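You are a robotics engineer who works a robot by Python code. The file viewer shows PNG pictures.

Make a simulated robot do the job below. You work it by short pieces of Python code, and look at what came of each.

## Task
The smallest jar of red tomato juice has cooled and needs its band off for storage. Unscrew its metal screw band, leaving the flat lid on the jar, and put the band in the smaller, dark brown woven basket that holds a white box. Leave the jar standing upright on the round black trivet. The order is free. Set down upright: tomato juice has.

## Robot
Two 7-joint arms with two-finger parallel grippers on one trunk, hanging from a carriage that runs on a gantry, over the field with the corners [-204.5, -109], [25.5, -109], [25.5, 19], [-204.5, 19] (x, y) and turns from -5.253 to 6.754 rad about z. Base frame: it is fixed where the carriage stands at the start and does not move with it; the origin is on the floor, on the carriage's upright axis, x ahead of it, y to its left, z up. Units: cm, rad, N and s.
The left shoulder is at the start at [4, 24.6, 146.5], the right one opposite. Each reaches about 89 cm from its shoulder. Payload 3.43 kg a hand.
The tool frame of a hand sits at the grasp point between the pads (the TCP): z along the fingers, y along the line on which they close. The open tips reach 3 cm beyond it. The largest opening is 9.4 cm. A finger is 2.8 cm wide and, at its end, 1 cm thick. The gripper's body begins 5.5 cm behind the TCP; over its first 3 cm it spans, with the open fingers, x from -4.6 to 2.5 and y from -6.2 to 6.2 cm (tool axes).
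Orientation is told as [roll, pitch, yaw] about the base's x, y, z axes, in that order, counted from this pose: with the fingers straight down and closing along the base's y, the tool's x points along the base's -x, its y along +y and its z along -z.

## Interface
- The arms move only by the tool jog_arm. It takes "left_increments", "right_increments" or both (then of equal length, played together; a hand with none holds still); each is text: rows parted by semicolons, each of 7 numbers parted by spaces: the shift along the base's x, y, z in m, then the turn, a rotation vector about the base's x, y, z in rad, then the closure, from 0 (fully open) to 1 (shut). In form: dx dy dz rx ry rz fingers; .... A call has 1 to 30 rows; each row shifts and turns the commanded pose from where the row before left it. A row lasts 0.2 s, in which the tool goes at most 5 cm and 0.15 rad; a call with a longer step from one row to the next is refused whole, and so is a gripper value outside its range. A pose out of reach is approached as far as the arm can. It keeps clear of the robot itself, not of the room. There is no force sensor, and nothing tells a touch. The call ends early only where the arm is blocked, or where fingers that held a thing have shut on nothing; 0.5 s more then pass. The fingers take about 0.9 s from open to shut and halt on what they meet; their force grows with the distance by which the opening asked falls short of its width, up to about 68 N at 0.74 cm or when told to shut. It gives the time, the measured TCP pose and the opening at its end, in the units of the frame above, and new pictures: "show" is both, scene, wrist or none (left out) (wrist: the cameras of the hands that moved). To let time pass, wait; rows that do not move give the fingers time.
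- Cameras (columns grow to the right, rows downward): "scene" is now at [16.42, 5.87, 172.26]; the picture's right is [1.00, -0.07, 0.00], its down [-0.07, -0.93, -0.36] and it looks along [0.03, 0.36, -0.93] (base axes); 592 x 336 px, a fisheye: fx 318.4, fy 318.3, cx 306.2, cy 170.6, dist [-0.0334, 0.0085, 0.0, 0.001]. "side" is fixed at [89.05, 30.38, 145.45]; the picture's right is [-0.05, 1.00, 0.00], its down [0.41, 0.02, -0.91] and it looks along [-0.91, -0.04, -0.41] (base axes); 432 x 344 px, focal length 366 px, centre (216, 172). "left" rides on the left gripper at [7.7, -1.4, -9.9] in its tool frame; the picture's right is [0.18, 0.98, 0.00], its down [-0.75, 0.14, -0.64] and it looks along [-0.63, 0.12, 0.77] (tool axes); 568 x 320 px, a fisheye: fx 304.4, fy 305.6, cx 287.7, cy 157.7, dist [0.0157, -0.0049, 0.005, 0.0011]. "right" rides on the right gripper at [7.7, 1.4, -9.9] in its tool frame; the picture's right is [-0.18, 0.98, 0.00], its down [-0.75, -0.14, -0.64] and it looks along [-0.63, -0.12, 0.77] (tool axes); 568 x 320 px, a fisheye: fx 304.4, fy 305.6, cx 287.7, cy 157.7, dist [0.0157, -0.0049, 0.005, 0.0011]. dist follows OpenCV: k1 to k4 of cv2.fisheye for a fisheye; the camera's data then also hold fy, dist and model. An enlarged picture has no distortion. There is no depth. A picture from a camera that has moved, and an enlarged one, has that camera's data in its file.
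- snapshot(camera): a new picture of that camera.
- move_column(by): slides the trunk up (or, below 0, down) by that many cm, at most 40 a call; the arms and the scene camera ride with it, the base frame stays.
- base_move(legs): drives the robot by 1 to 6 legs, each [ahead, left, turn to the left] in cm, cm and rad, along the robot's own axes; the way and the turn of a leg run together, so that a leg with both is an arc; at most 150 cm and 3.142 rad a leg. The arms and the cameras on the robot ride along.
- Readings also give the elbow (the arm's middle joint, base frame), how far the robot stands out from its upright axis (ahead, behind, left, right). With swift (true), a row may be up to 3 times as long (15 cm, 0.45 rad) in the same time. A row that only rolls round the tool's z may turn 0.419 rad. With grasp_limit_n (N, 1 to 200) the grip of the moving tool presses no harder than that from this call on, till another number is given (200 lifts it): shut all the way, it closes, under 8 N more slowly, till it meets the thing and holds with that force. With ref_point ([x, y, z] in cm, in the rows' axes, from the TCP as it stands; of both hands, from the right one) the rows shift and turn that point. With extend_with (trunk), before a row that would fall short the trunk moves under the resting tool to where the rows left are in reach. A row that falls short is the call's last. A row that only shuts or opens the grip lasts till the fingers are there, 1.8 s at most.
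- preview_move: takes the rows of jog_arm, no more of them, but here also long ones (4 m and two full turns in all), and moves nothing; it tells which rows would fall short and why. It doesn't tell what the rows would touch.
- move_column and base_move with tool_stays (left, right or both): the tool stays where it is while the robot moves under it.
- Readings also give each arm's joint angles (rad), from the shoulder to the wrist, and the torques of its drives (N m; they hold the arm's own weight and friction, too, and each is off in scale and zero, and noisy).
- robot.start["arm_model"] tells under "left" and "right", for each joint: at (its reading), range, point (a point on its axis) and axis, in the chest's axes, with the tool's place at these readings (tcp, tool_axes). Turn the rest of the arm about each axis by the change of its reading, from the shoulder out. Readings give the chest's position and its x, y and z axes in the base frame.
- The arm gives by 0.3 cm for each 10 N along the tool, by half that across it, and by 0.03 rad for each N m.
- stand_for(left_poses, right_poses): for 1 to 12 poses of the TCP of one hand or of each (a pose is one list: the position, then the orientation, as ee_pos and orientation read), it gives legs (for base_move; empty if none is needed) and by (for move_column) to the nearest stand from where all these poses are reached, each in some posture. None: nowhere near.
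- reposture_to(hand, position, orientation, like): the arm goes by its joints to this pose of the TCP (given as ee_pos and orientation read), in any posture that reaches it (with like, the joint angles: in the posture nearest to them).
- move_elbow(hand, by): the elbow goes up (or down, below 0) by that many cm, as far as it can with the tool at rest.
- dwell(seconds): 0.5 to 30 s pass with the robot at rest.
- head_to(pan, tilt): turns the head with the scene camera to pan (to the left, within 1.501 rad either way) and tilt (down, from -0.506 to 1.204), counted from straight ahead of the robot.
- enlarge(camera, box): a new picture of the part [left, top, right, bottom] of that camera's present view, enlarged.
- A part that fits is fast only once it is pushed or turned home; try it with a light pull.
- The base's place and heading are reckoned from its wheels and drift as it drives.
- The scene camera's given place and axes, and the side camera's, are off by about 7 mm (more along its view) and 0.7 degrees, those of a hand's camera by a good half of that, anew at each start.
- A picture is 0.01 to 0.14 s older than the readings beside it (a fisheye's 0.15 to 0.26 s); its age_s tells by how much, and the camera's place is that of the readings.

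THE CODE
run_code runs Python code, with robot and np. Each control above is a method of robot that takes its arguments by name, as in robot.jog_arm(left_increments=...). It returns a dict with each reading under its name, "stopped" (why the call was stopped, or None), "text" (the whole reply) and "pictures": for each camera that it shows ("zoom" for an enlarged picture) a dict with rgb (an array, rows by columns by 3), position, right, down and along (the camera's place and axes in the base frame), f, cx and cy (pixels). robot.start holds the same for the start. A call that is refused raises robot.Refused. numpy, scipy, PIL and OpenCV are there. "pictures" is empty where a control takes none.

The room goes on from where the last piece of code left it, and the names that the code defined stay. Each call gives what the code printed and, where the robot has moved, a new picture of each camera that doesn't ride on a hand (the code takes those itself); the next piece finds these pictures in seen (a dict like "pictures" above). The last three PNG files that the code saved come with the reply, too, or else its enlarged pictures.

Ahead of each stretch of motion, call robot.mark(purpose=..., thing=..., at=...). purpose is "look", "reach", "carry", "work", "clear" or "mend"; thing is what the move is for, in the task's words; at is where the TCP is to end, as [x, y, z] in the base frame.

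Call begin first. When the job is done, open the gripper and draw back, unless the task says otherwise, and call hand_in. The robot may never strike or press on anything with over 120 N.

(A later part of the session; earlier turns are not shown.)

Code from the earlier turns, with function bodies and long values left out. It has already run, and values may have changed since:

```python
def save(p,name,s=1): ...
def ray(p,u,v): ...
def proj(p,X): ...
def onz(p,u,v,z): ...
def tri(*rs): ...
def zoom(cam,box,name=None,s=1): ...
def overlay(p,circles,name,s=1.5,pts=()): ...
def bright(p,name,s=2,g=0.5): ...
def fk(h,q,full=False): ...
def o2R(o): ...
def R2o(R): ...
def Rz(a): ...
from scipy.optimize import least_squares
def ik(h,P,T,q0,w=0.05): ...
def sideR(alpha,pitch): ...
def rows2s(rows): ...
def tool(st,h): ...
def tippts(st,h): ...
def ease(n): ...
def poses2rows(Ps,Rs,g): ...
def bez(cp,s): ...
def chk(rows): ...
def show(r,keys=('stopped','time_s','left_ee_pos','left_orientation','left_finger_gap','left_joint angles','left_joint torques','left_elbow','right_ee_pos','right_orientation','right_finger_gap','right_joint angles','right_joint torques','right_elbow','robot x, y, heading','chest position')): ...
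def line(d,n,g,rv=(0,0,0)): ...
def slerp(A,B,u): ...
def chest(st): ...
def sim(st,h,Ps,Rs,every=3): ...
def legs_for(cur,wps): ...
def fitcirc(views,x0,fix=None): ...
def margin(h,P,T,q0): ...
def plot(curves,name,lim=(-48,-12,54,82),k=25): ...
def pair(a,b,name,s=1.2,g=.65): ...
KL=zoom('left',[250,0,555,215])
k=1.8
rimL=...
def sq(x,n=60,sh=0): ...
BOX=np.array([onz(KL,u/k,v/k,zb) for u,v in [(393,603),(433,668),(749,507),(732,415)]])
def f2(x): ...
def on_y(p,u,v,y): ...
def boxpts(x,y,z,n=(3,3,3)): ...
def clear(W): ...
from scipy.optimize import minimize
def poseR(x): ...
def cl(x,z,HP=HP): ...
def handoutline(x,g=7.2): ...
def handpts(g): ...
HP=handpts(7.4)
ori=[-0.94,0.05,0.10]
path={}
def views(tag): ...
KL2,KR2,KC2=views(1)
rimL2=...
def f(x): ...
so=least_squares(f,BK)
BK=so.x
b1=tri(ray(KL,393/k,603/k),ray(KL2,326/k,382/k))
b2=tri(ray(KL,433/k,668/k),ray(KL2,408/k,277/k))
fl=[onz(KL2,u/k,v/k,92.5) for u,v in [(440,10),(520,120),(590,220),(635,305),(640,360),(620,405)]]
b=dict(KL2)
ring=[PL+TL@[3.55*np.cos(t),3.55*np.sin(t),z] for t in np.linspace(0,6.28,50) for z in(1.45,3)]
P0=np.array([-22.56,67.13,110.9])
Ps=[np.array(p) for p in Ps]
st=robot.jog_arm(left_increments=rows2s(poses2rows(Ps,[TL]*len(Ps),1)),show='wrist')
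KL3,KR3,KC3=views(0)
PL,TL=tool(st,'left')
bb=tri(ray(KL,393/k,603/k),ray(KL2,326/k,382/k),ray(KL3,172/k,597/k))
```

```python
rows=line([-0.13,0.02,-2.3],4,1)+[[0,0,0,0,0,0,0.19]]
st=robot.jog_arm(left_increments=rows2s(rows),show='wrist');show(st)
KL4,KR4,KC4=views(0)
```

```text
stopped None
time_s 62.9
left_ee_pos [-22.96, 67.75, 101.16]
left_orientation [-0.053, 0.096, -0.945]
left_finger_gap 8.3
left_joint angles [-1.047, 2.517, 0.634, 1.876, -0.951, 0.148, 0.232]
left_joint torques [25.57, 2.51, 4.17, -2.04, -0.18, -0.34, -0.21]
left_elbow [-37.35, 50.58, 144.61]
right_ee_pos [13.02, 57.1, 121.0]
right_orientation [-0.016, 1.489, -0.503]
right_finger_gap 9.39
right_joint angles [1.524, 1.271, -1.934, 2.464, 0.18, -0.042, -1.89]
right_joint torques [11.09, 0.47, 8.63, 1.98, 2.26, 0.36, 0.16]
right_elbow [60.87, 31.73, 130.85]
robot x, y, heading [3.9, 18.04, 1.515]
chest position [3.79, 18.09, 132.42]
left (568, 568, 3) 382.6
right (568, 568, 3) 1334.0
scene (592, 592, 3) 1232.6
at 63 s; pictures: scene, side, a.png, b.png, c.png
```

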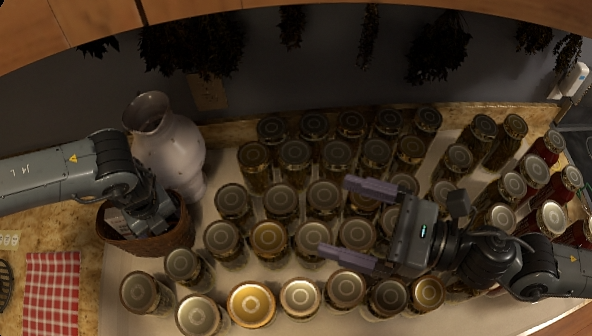

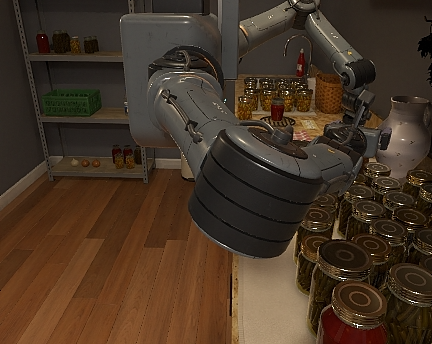

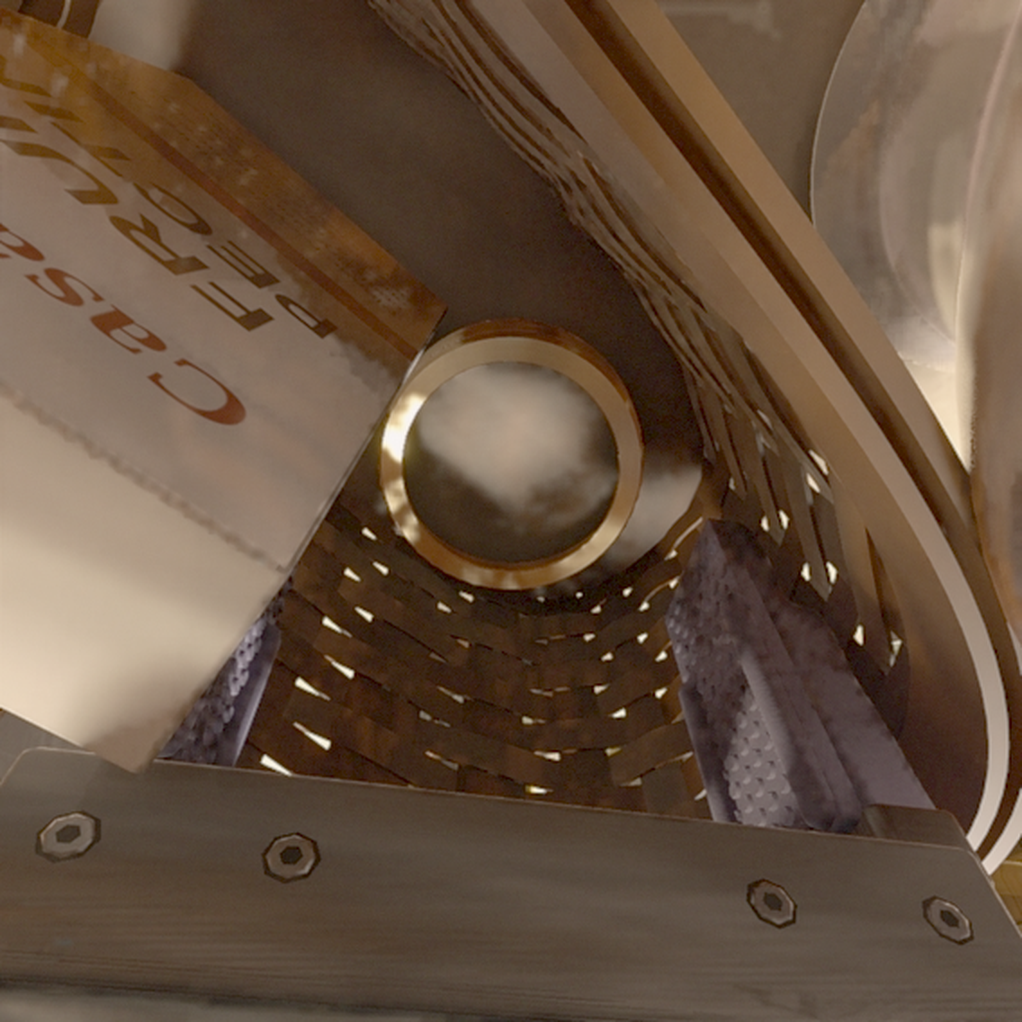

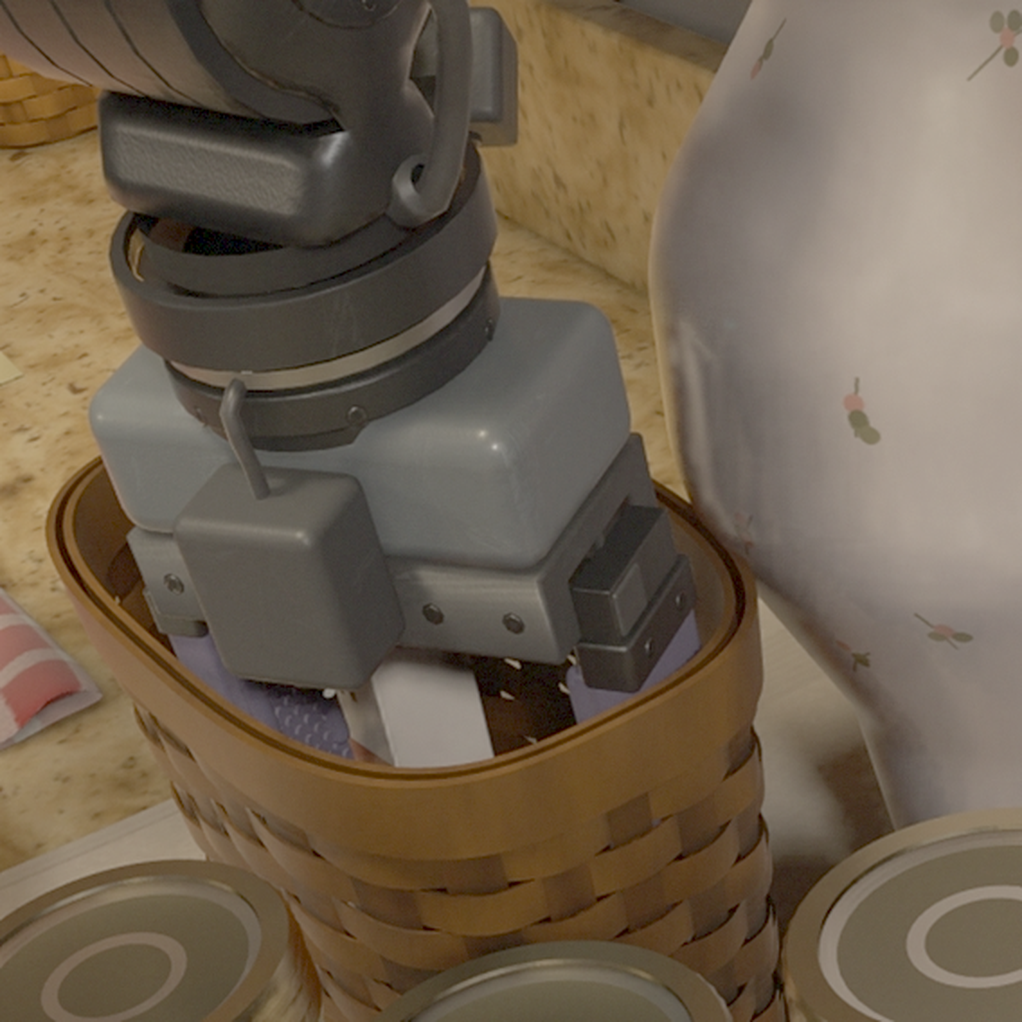

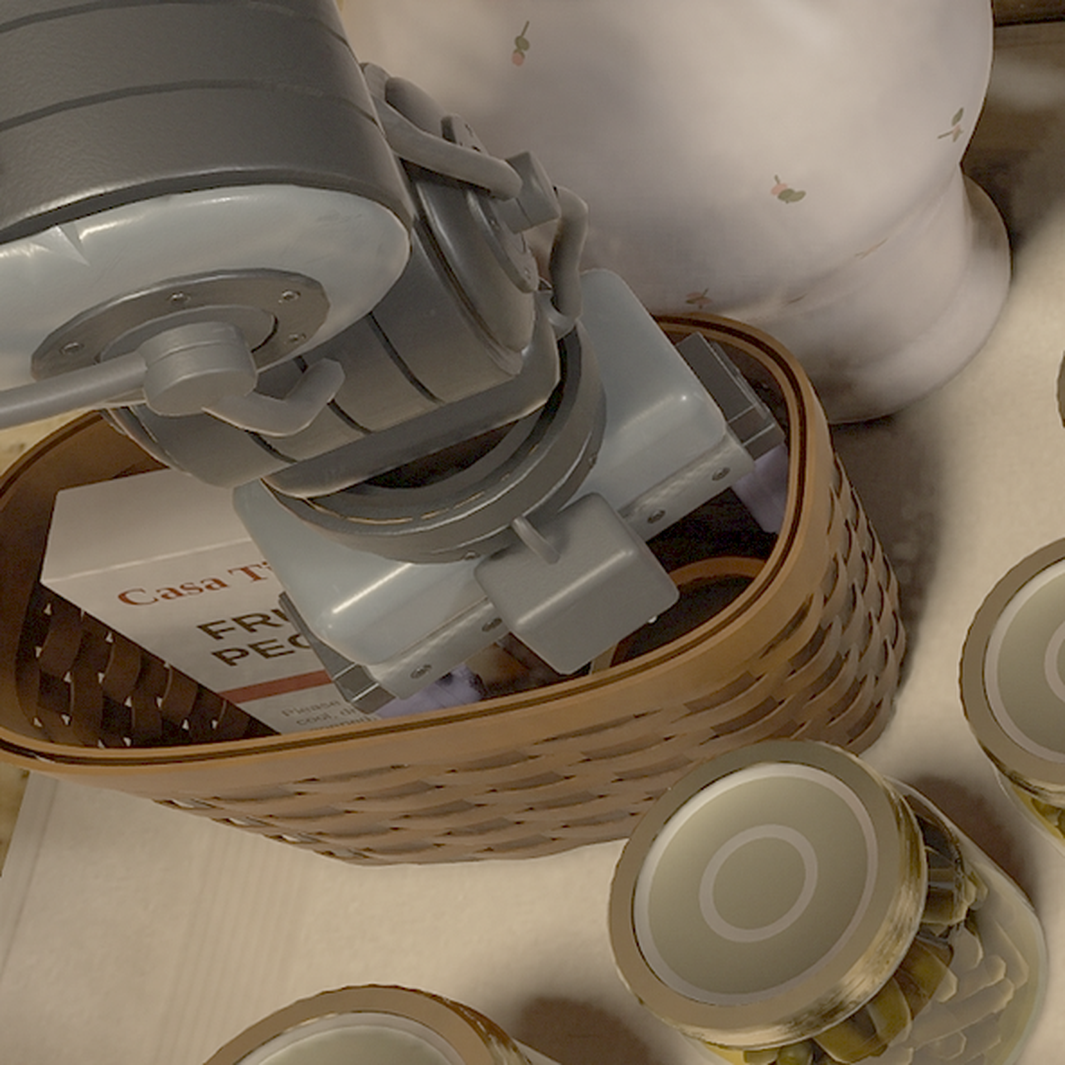

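```python
robot.mark(purpose='clear',thing='metal screw band',at=[-22.5,54,116])
st=robot.jog_arm(left_increments='0 0 0 0 0 0 0.31',show='wrist');show(st,('stopped','left_ee_pos','left_orientation','left_finger_gap','left_joint torques'))
PL,TL=tool(st,'left')
if 6.3<st['left_finger_gap']<7.8:
    st=robot.jog_arm(left_increments=rows2s(line(-5*TL[:,2],5,0.31)),show='wrist');show(st,('stopped','left_ee_pos','left_orientation','left_finger_gap','left_joint torques'))
KL5,KR5,KC5=views(0)
```

```text
stopped None
left_ee_pos [-23.0, 67.74, 101.15]
left_orientation [-0.053, 0.097, -0.945]
left_finger_gap 6.49
left_joint torques [25.78, 2.57, 4.02, -2.04, -0.13, -0.24, -0.28]
stopped None
left_ee_pos [-22.4, 67.34, 106.23]
left_orientation [-0.053, 0.097, -0.945]
left_finger_gap 6.49
left_joint torques [24.4, 3.0, 4.01, -2.69, -0.17, -0.13, -0.27]
left (568, 568, 3) 382.6
right (568, 568, 3) 1334.0
scene (592, 592, 3) 1232.6
at 66 s; pictures: scene, side, a.png, b.png, c.png
```

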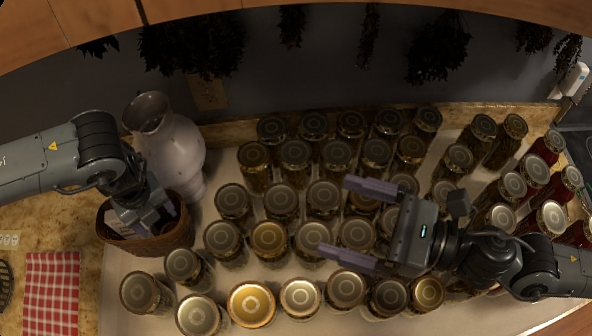

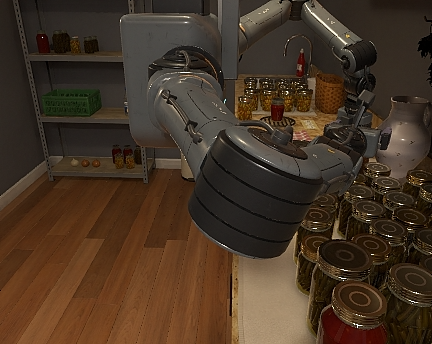

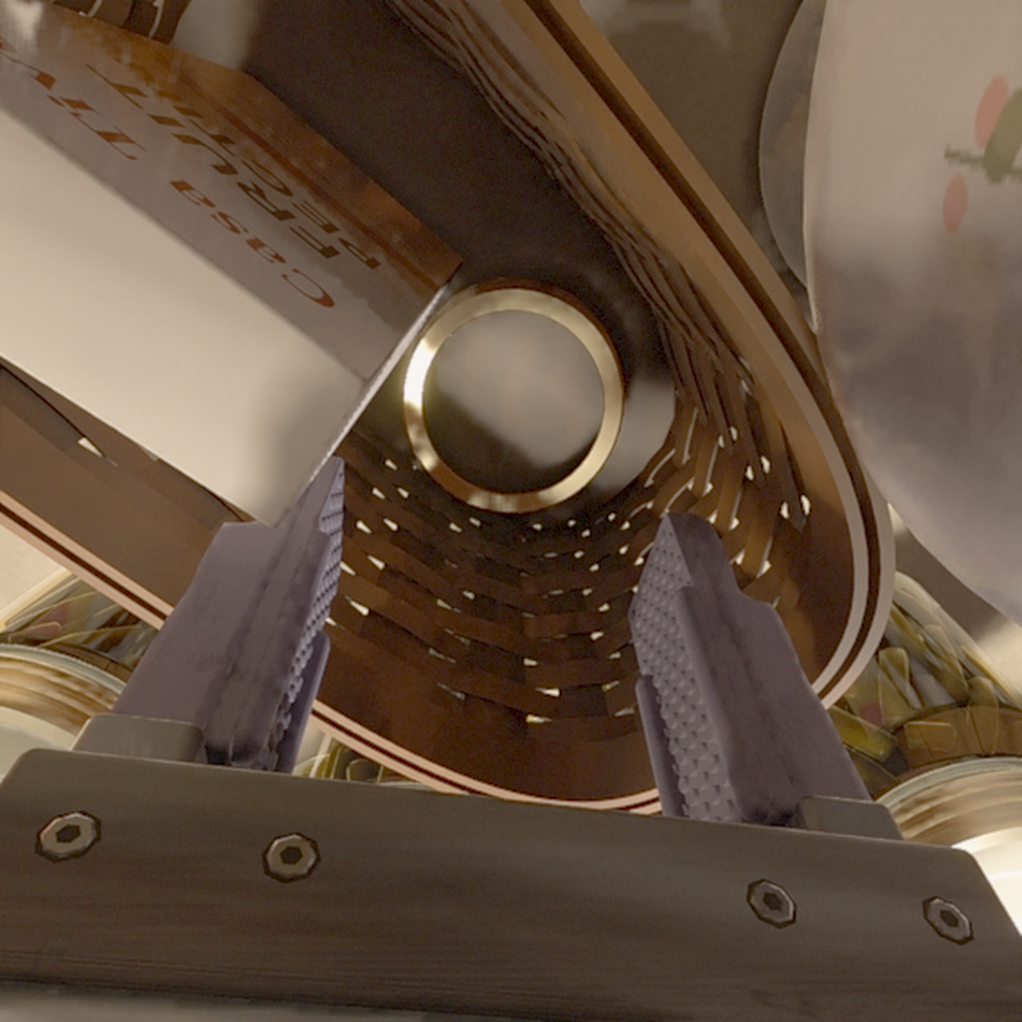

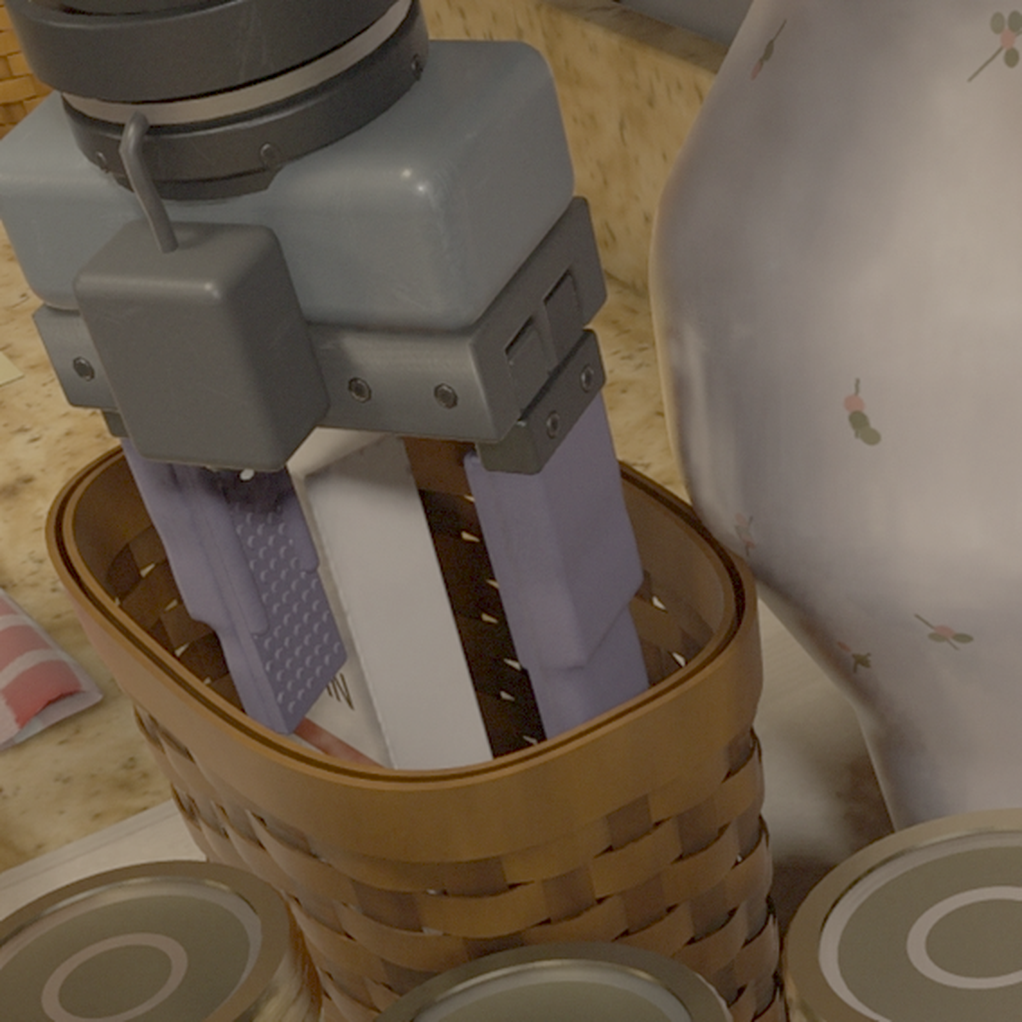

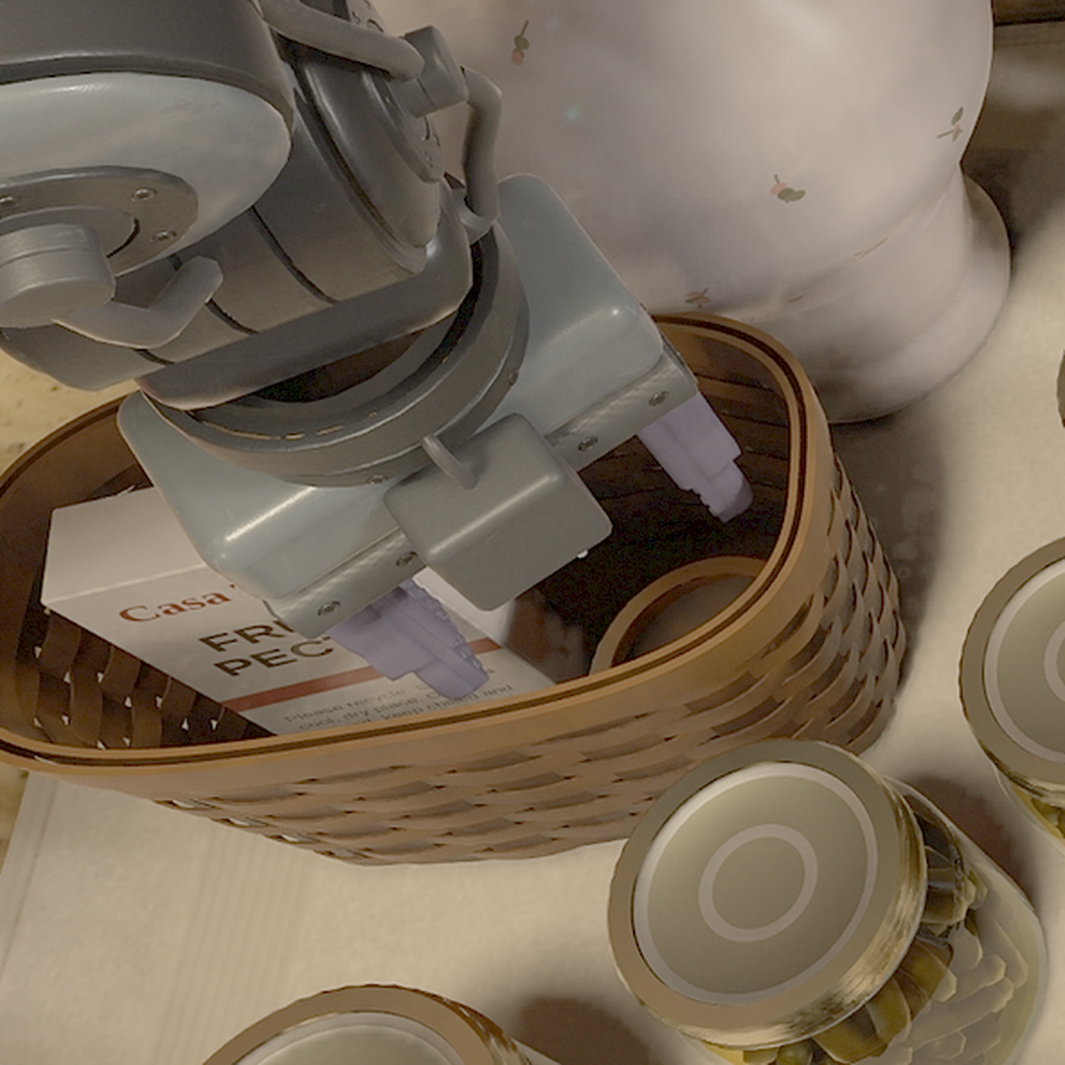

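```python
PL,TL=tool(st,'left')
Ps=[PL+np.array(d) for d in [(0,0,0),(.15,-.07,.8),(.4,-.2,2.2),(.65,-.35,3.7),(.85,-.9,5.0),(.95,-2.4,5.9),(1,-4.8,6.7),(1,-7.6,7.6),(1,-10.4,8.6),(1,-12.6,9.4),(1,-13.6,9.8)]]
g=[0.31]*6+[0]*4
rows=poses2rows(Ps,[TL]*len(Ps),g)
c,A=chest(st);qL=np.array(st['left_joint angles'])
for P in Ps:
    qL,e=ik('left',A.T@(P-c),A.T@TL,qL);p=fk('left',qL,True)[2]@A.T+c
    print(P,round(e,2),min(round(float(np.linalg.norm((p[3]+(p[4]-p[3])*t)[1:]-[60.8,149])),1) for t in np.linspace(0,1,9)))
pv=robot.preview_move(left_increments=rows2s(rows))['text'];print(pv)
if pv.startswith('every row'):
    robot.mark(purpose='clear',thing='metal screw band',at=[float(v) for v in Ps[-1]])
    st=robot.jog_arm(left_increments=rows2s(rows),show='wrist');show(st,('stopped','left_ee_pos','left_finger_gap','right_finger_gap'))
    bright(zoom('scene',[70,150,225,275]),'a.png',1.6,.55)
    bright(zoom('side',[245,88,310,140]),'b.png',2,.7)
    bright(zoom('right',[110,15,200,95]),'c.png',1.4,.7)
```

```text
[-22.4   67.34 106.23] 0.0 9.5
[-22.25  67.27 107.03] 0.0 9.3
[-22.    67.14 108.43] 0.0 8.9
[-21.75  66.99 109.93] 0.0 8.3
[-21.55  66.44 111.23] 0.0 8.0
[-21.45  64.94 112.13] 0.0 8.1
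[-21.4   62.54 112.93] 0.0 8.9
[-21.4   59.74 113.83] 0.0 9.9
[-21.4   56.94 114.83] 0.0 11.1
[-21.4   54.74 115.63] 0.0 12.4
[-21.4   53.74 116.03] 0.0 13.1
every row is in reach
stopped None
left_ee_pos [-21.53, 53.68, 116.01]
left_finger_gap 9.38
right_finger_gap 9.39
scene (592, 592, 3) 809.9
side (344, 432, 3) 2417.6
right (568, 568, 3) 1368.5
at 68 s; pictures: scene, side, a.png, b.png, c.png
```

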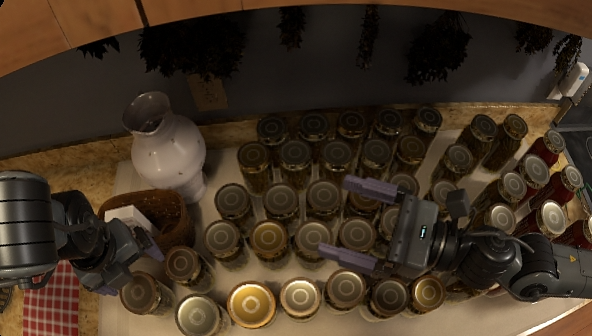

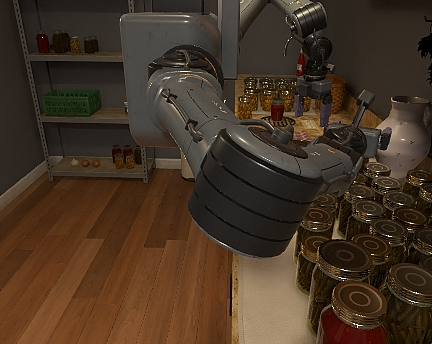

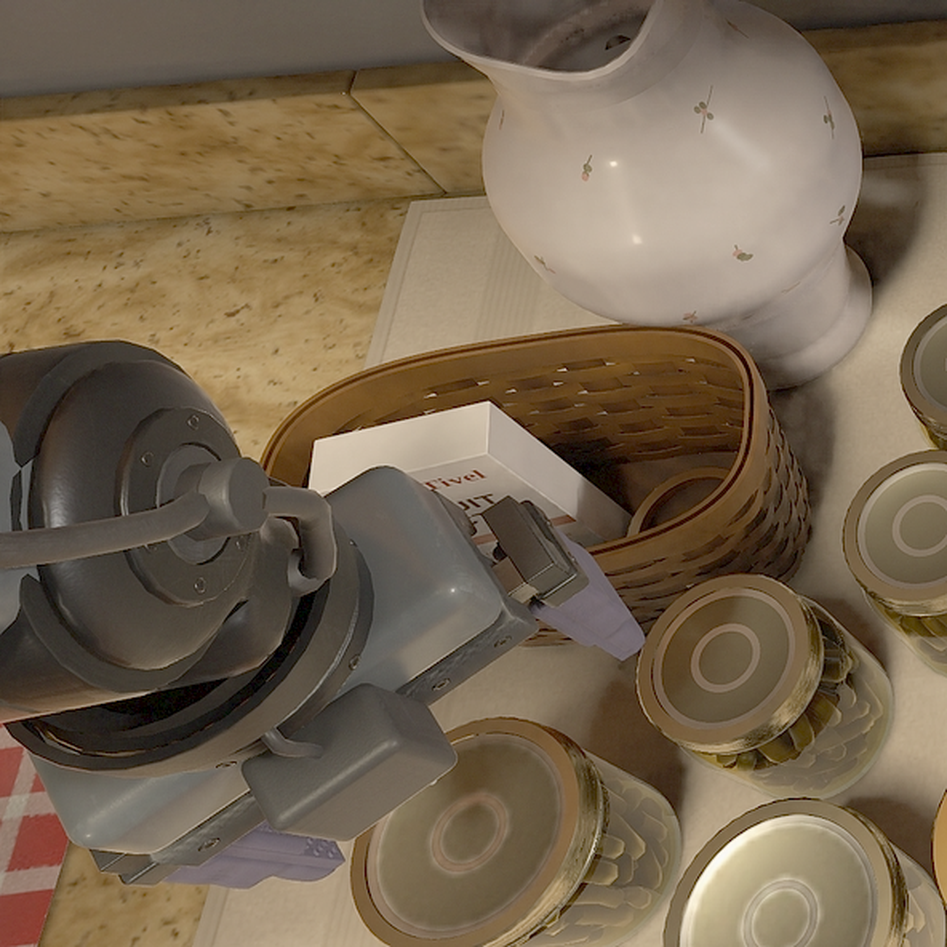

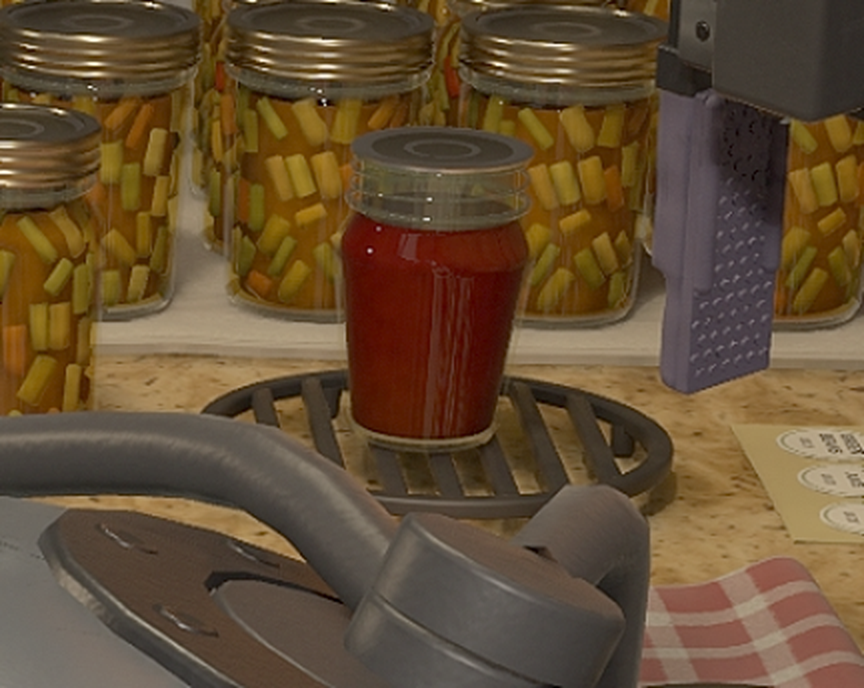

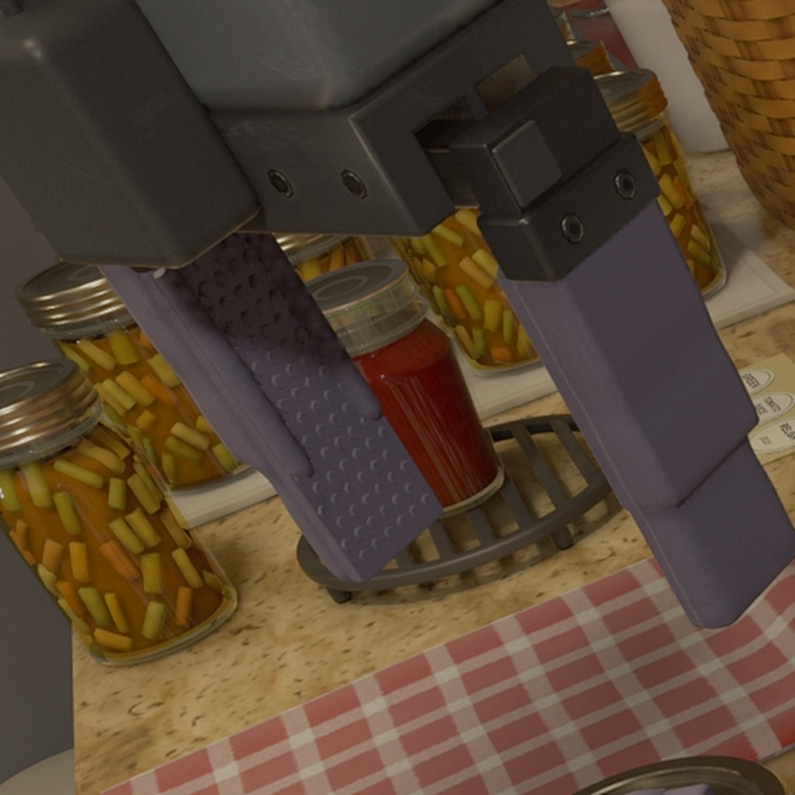

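Request:
hand_in()

```text
Handed in.
```

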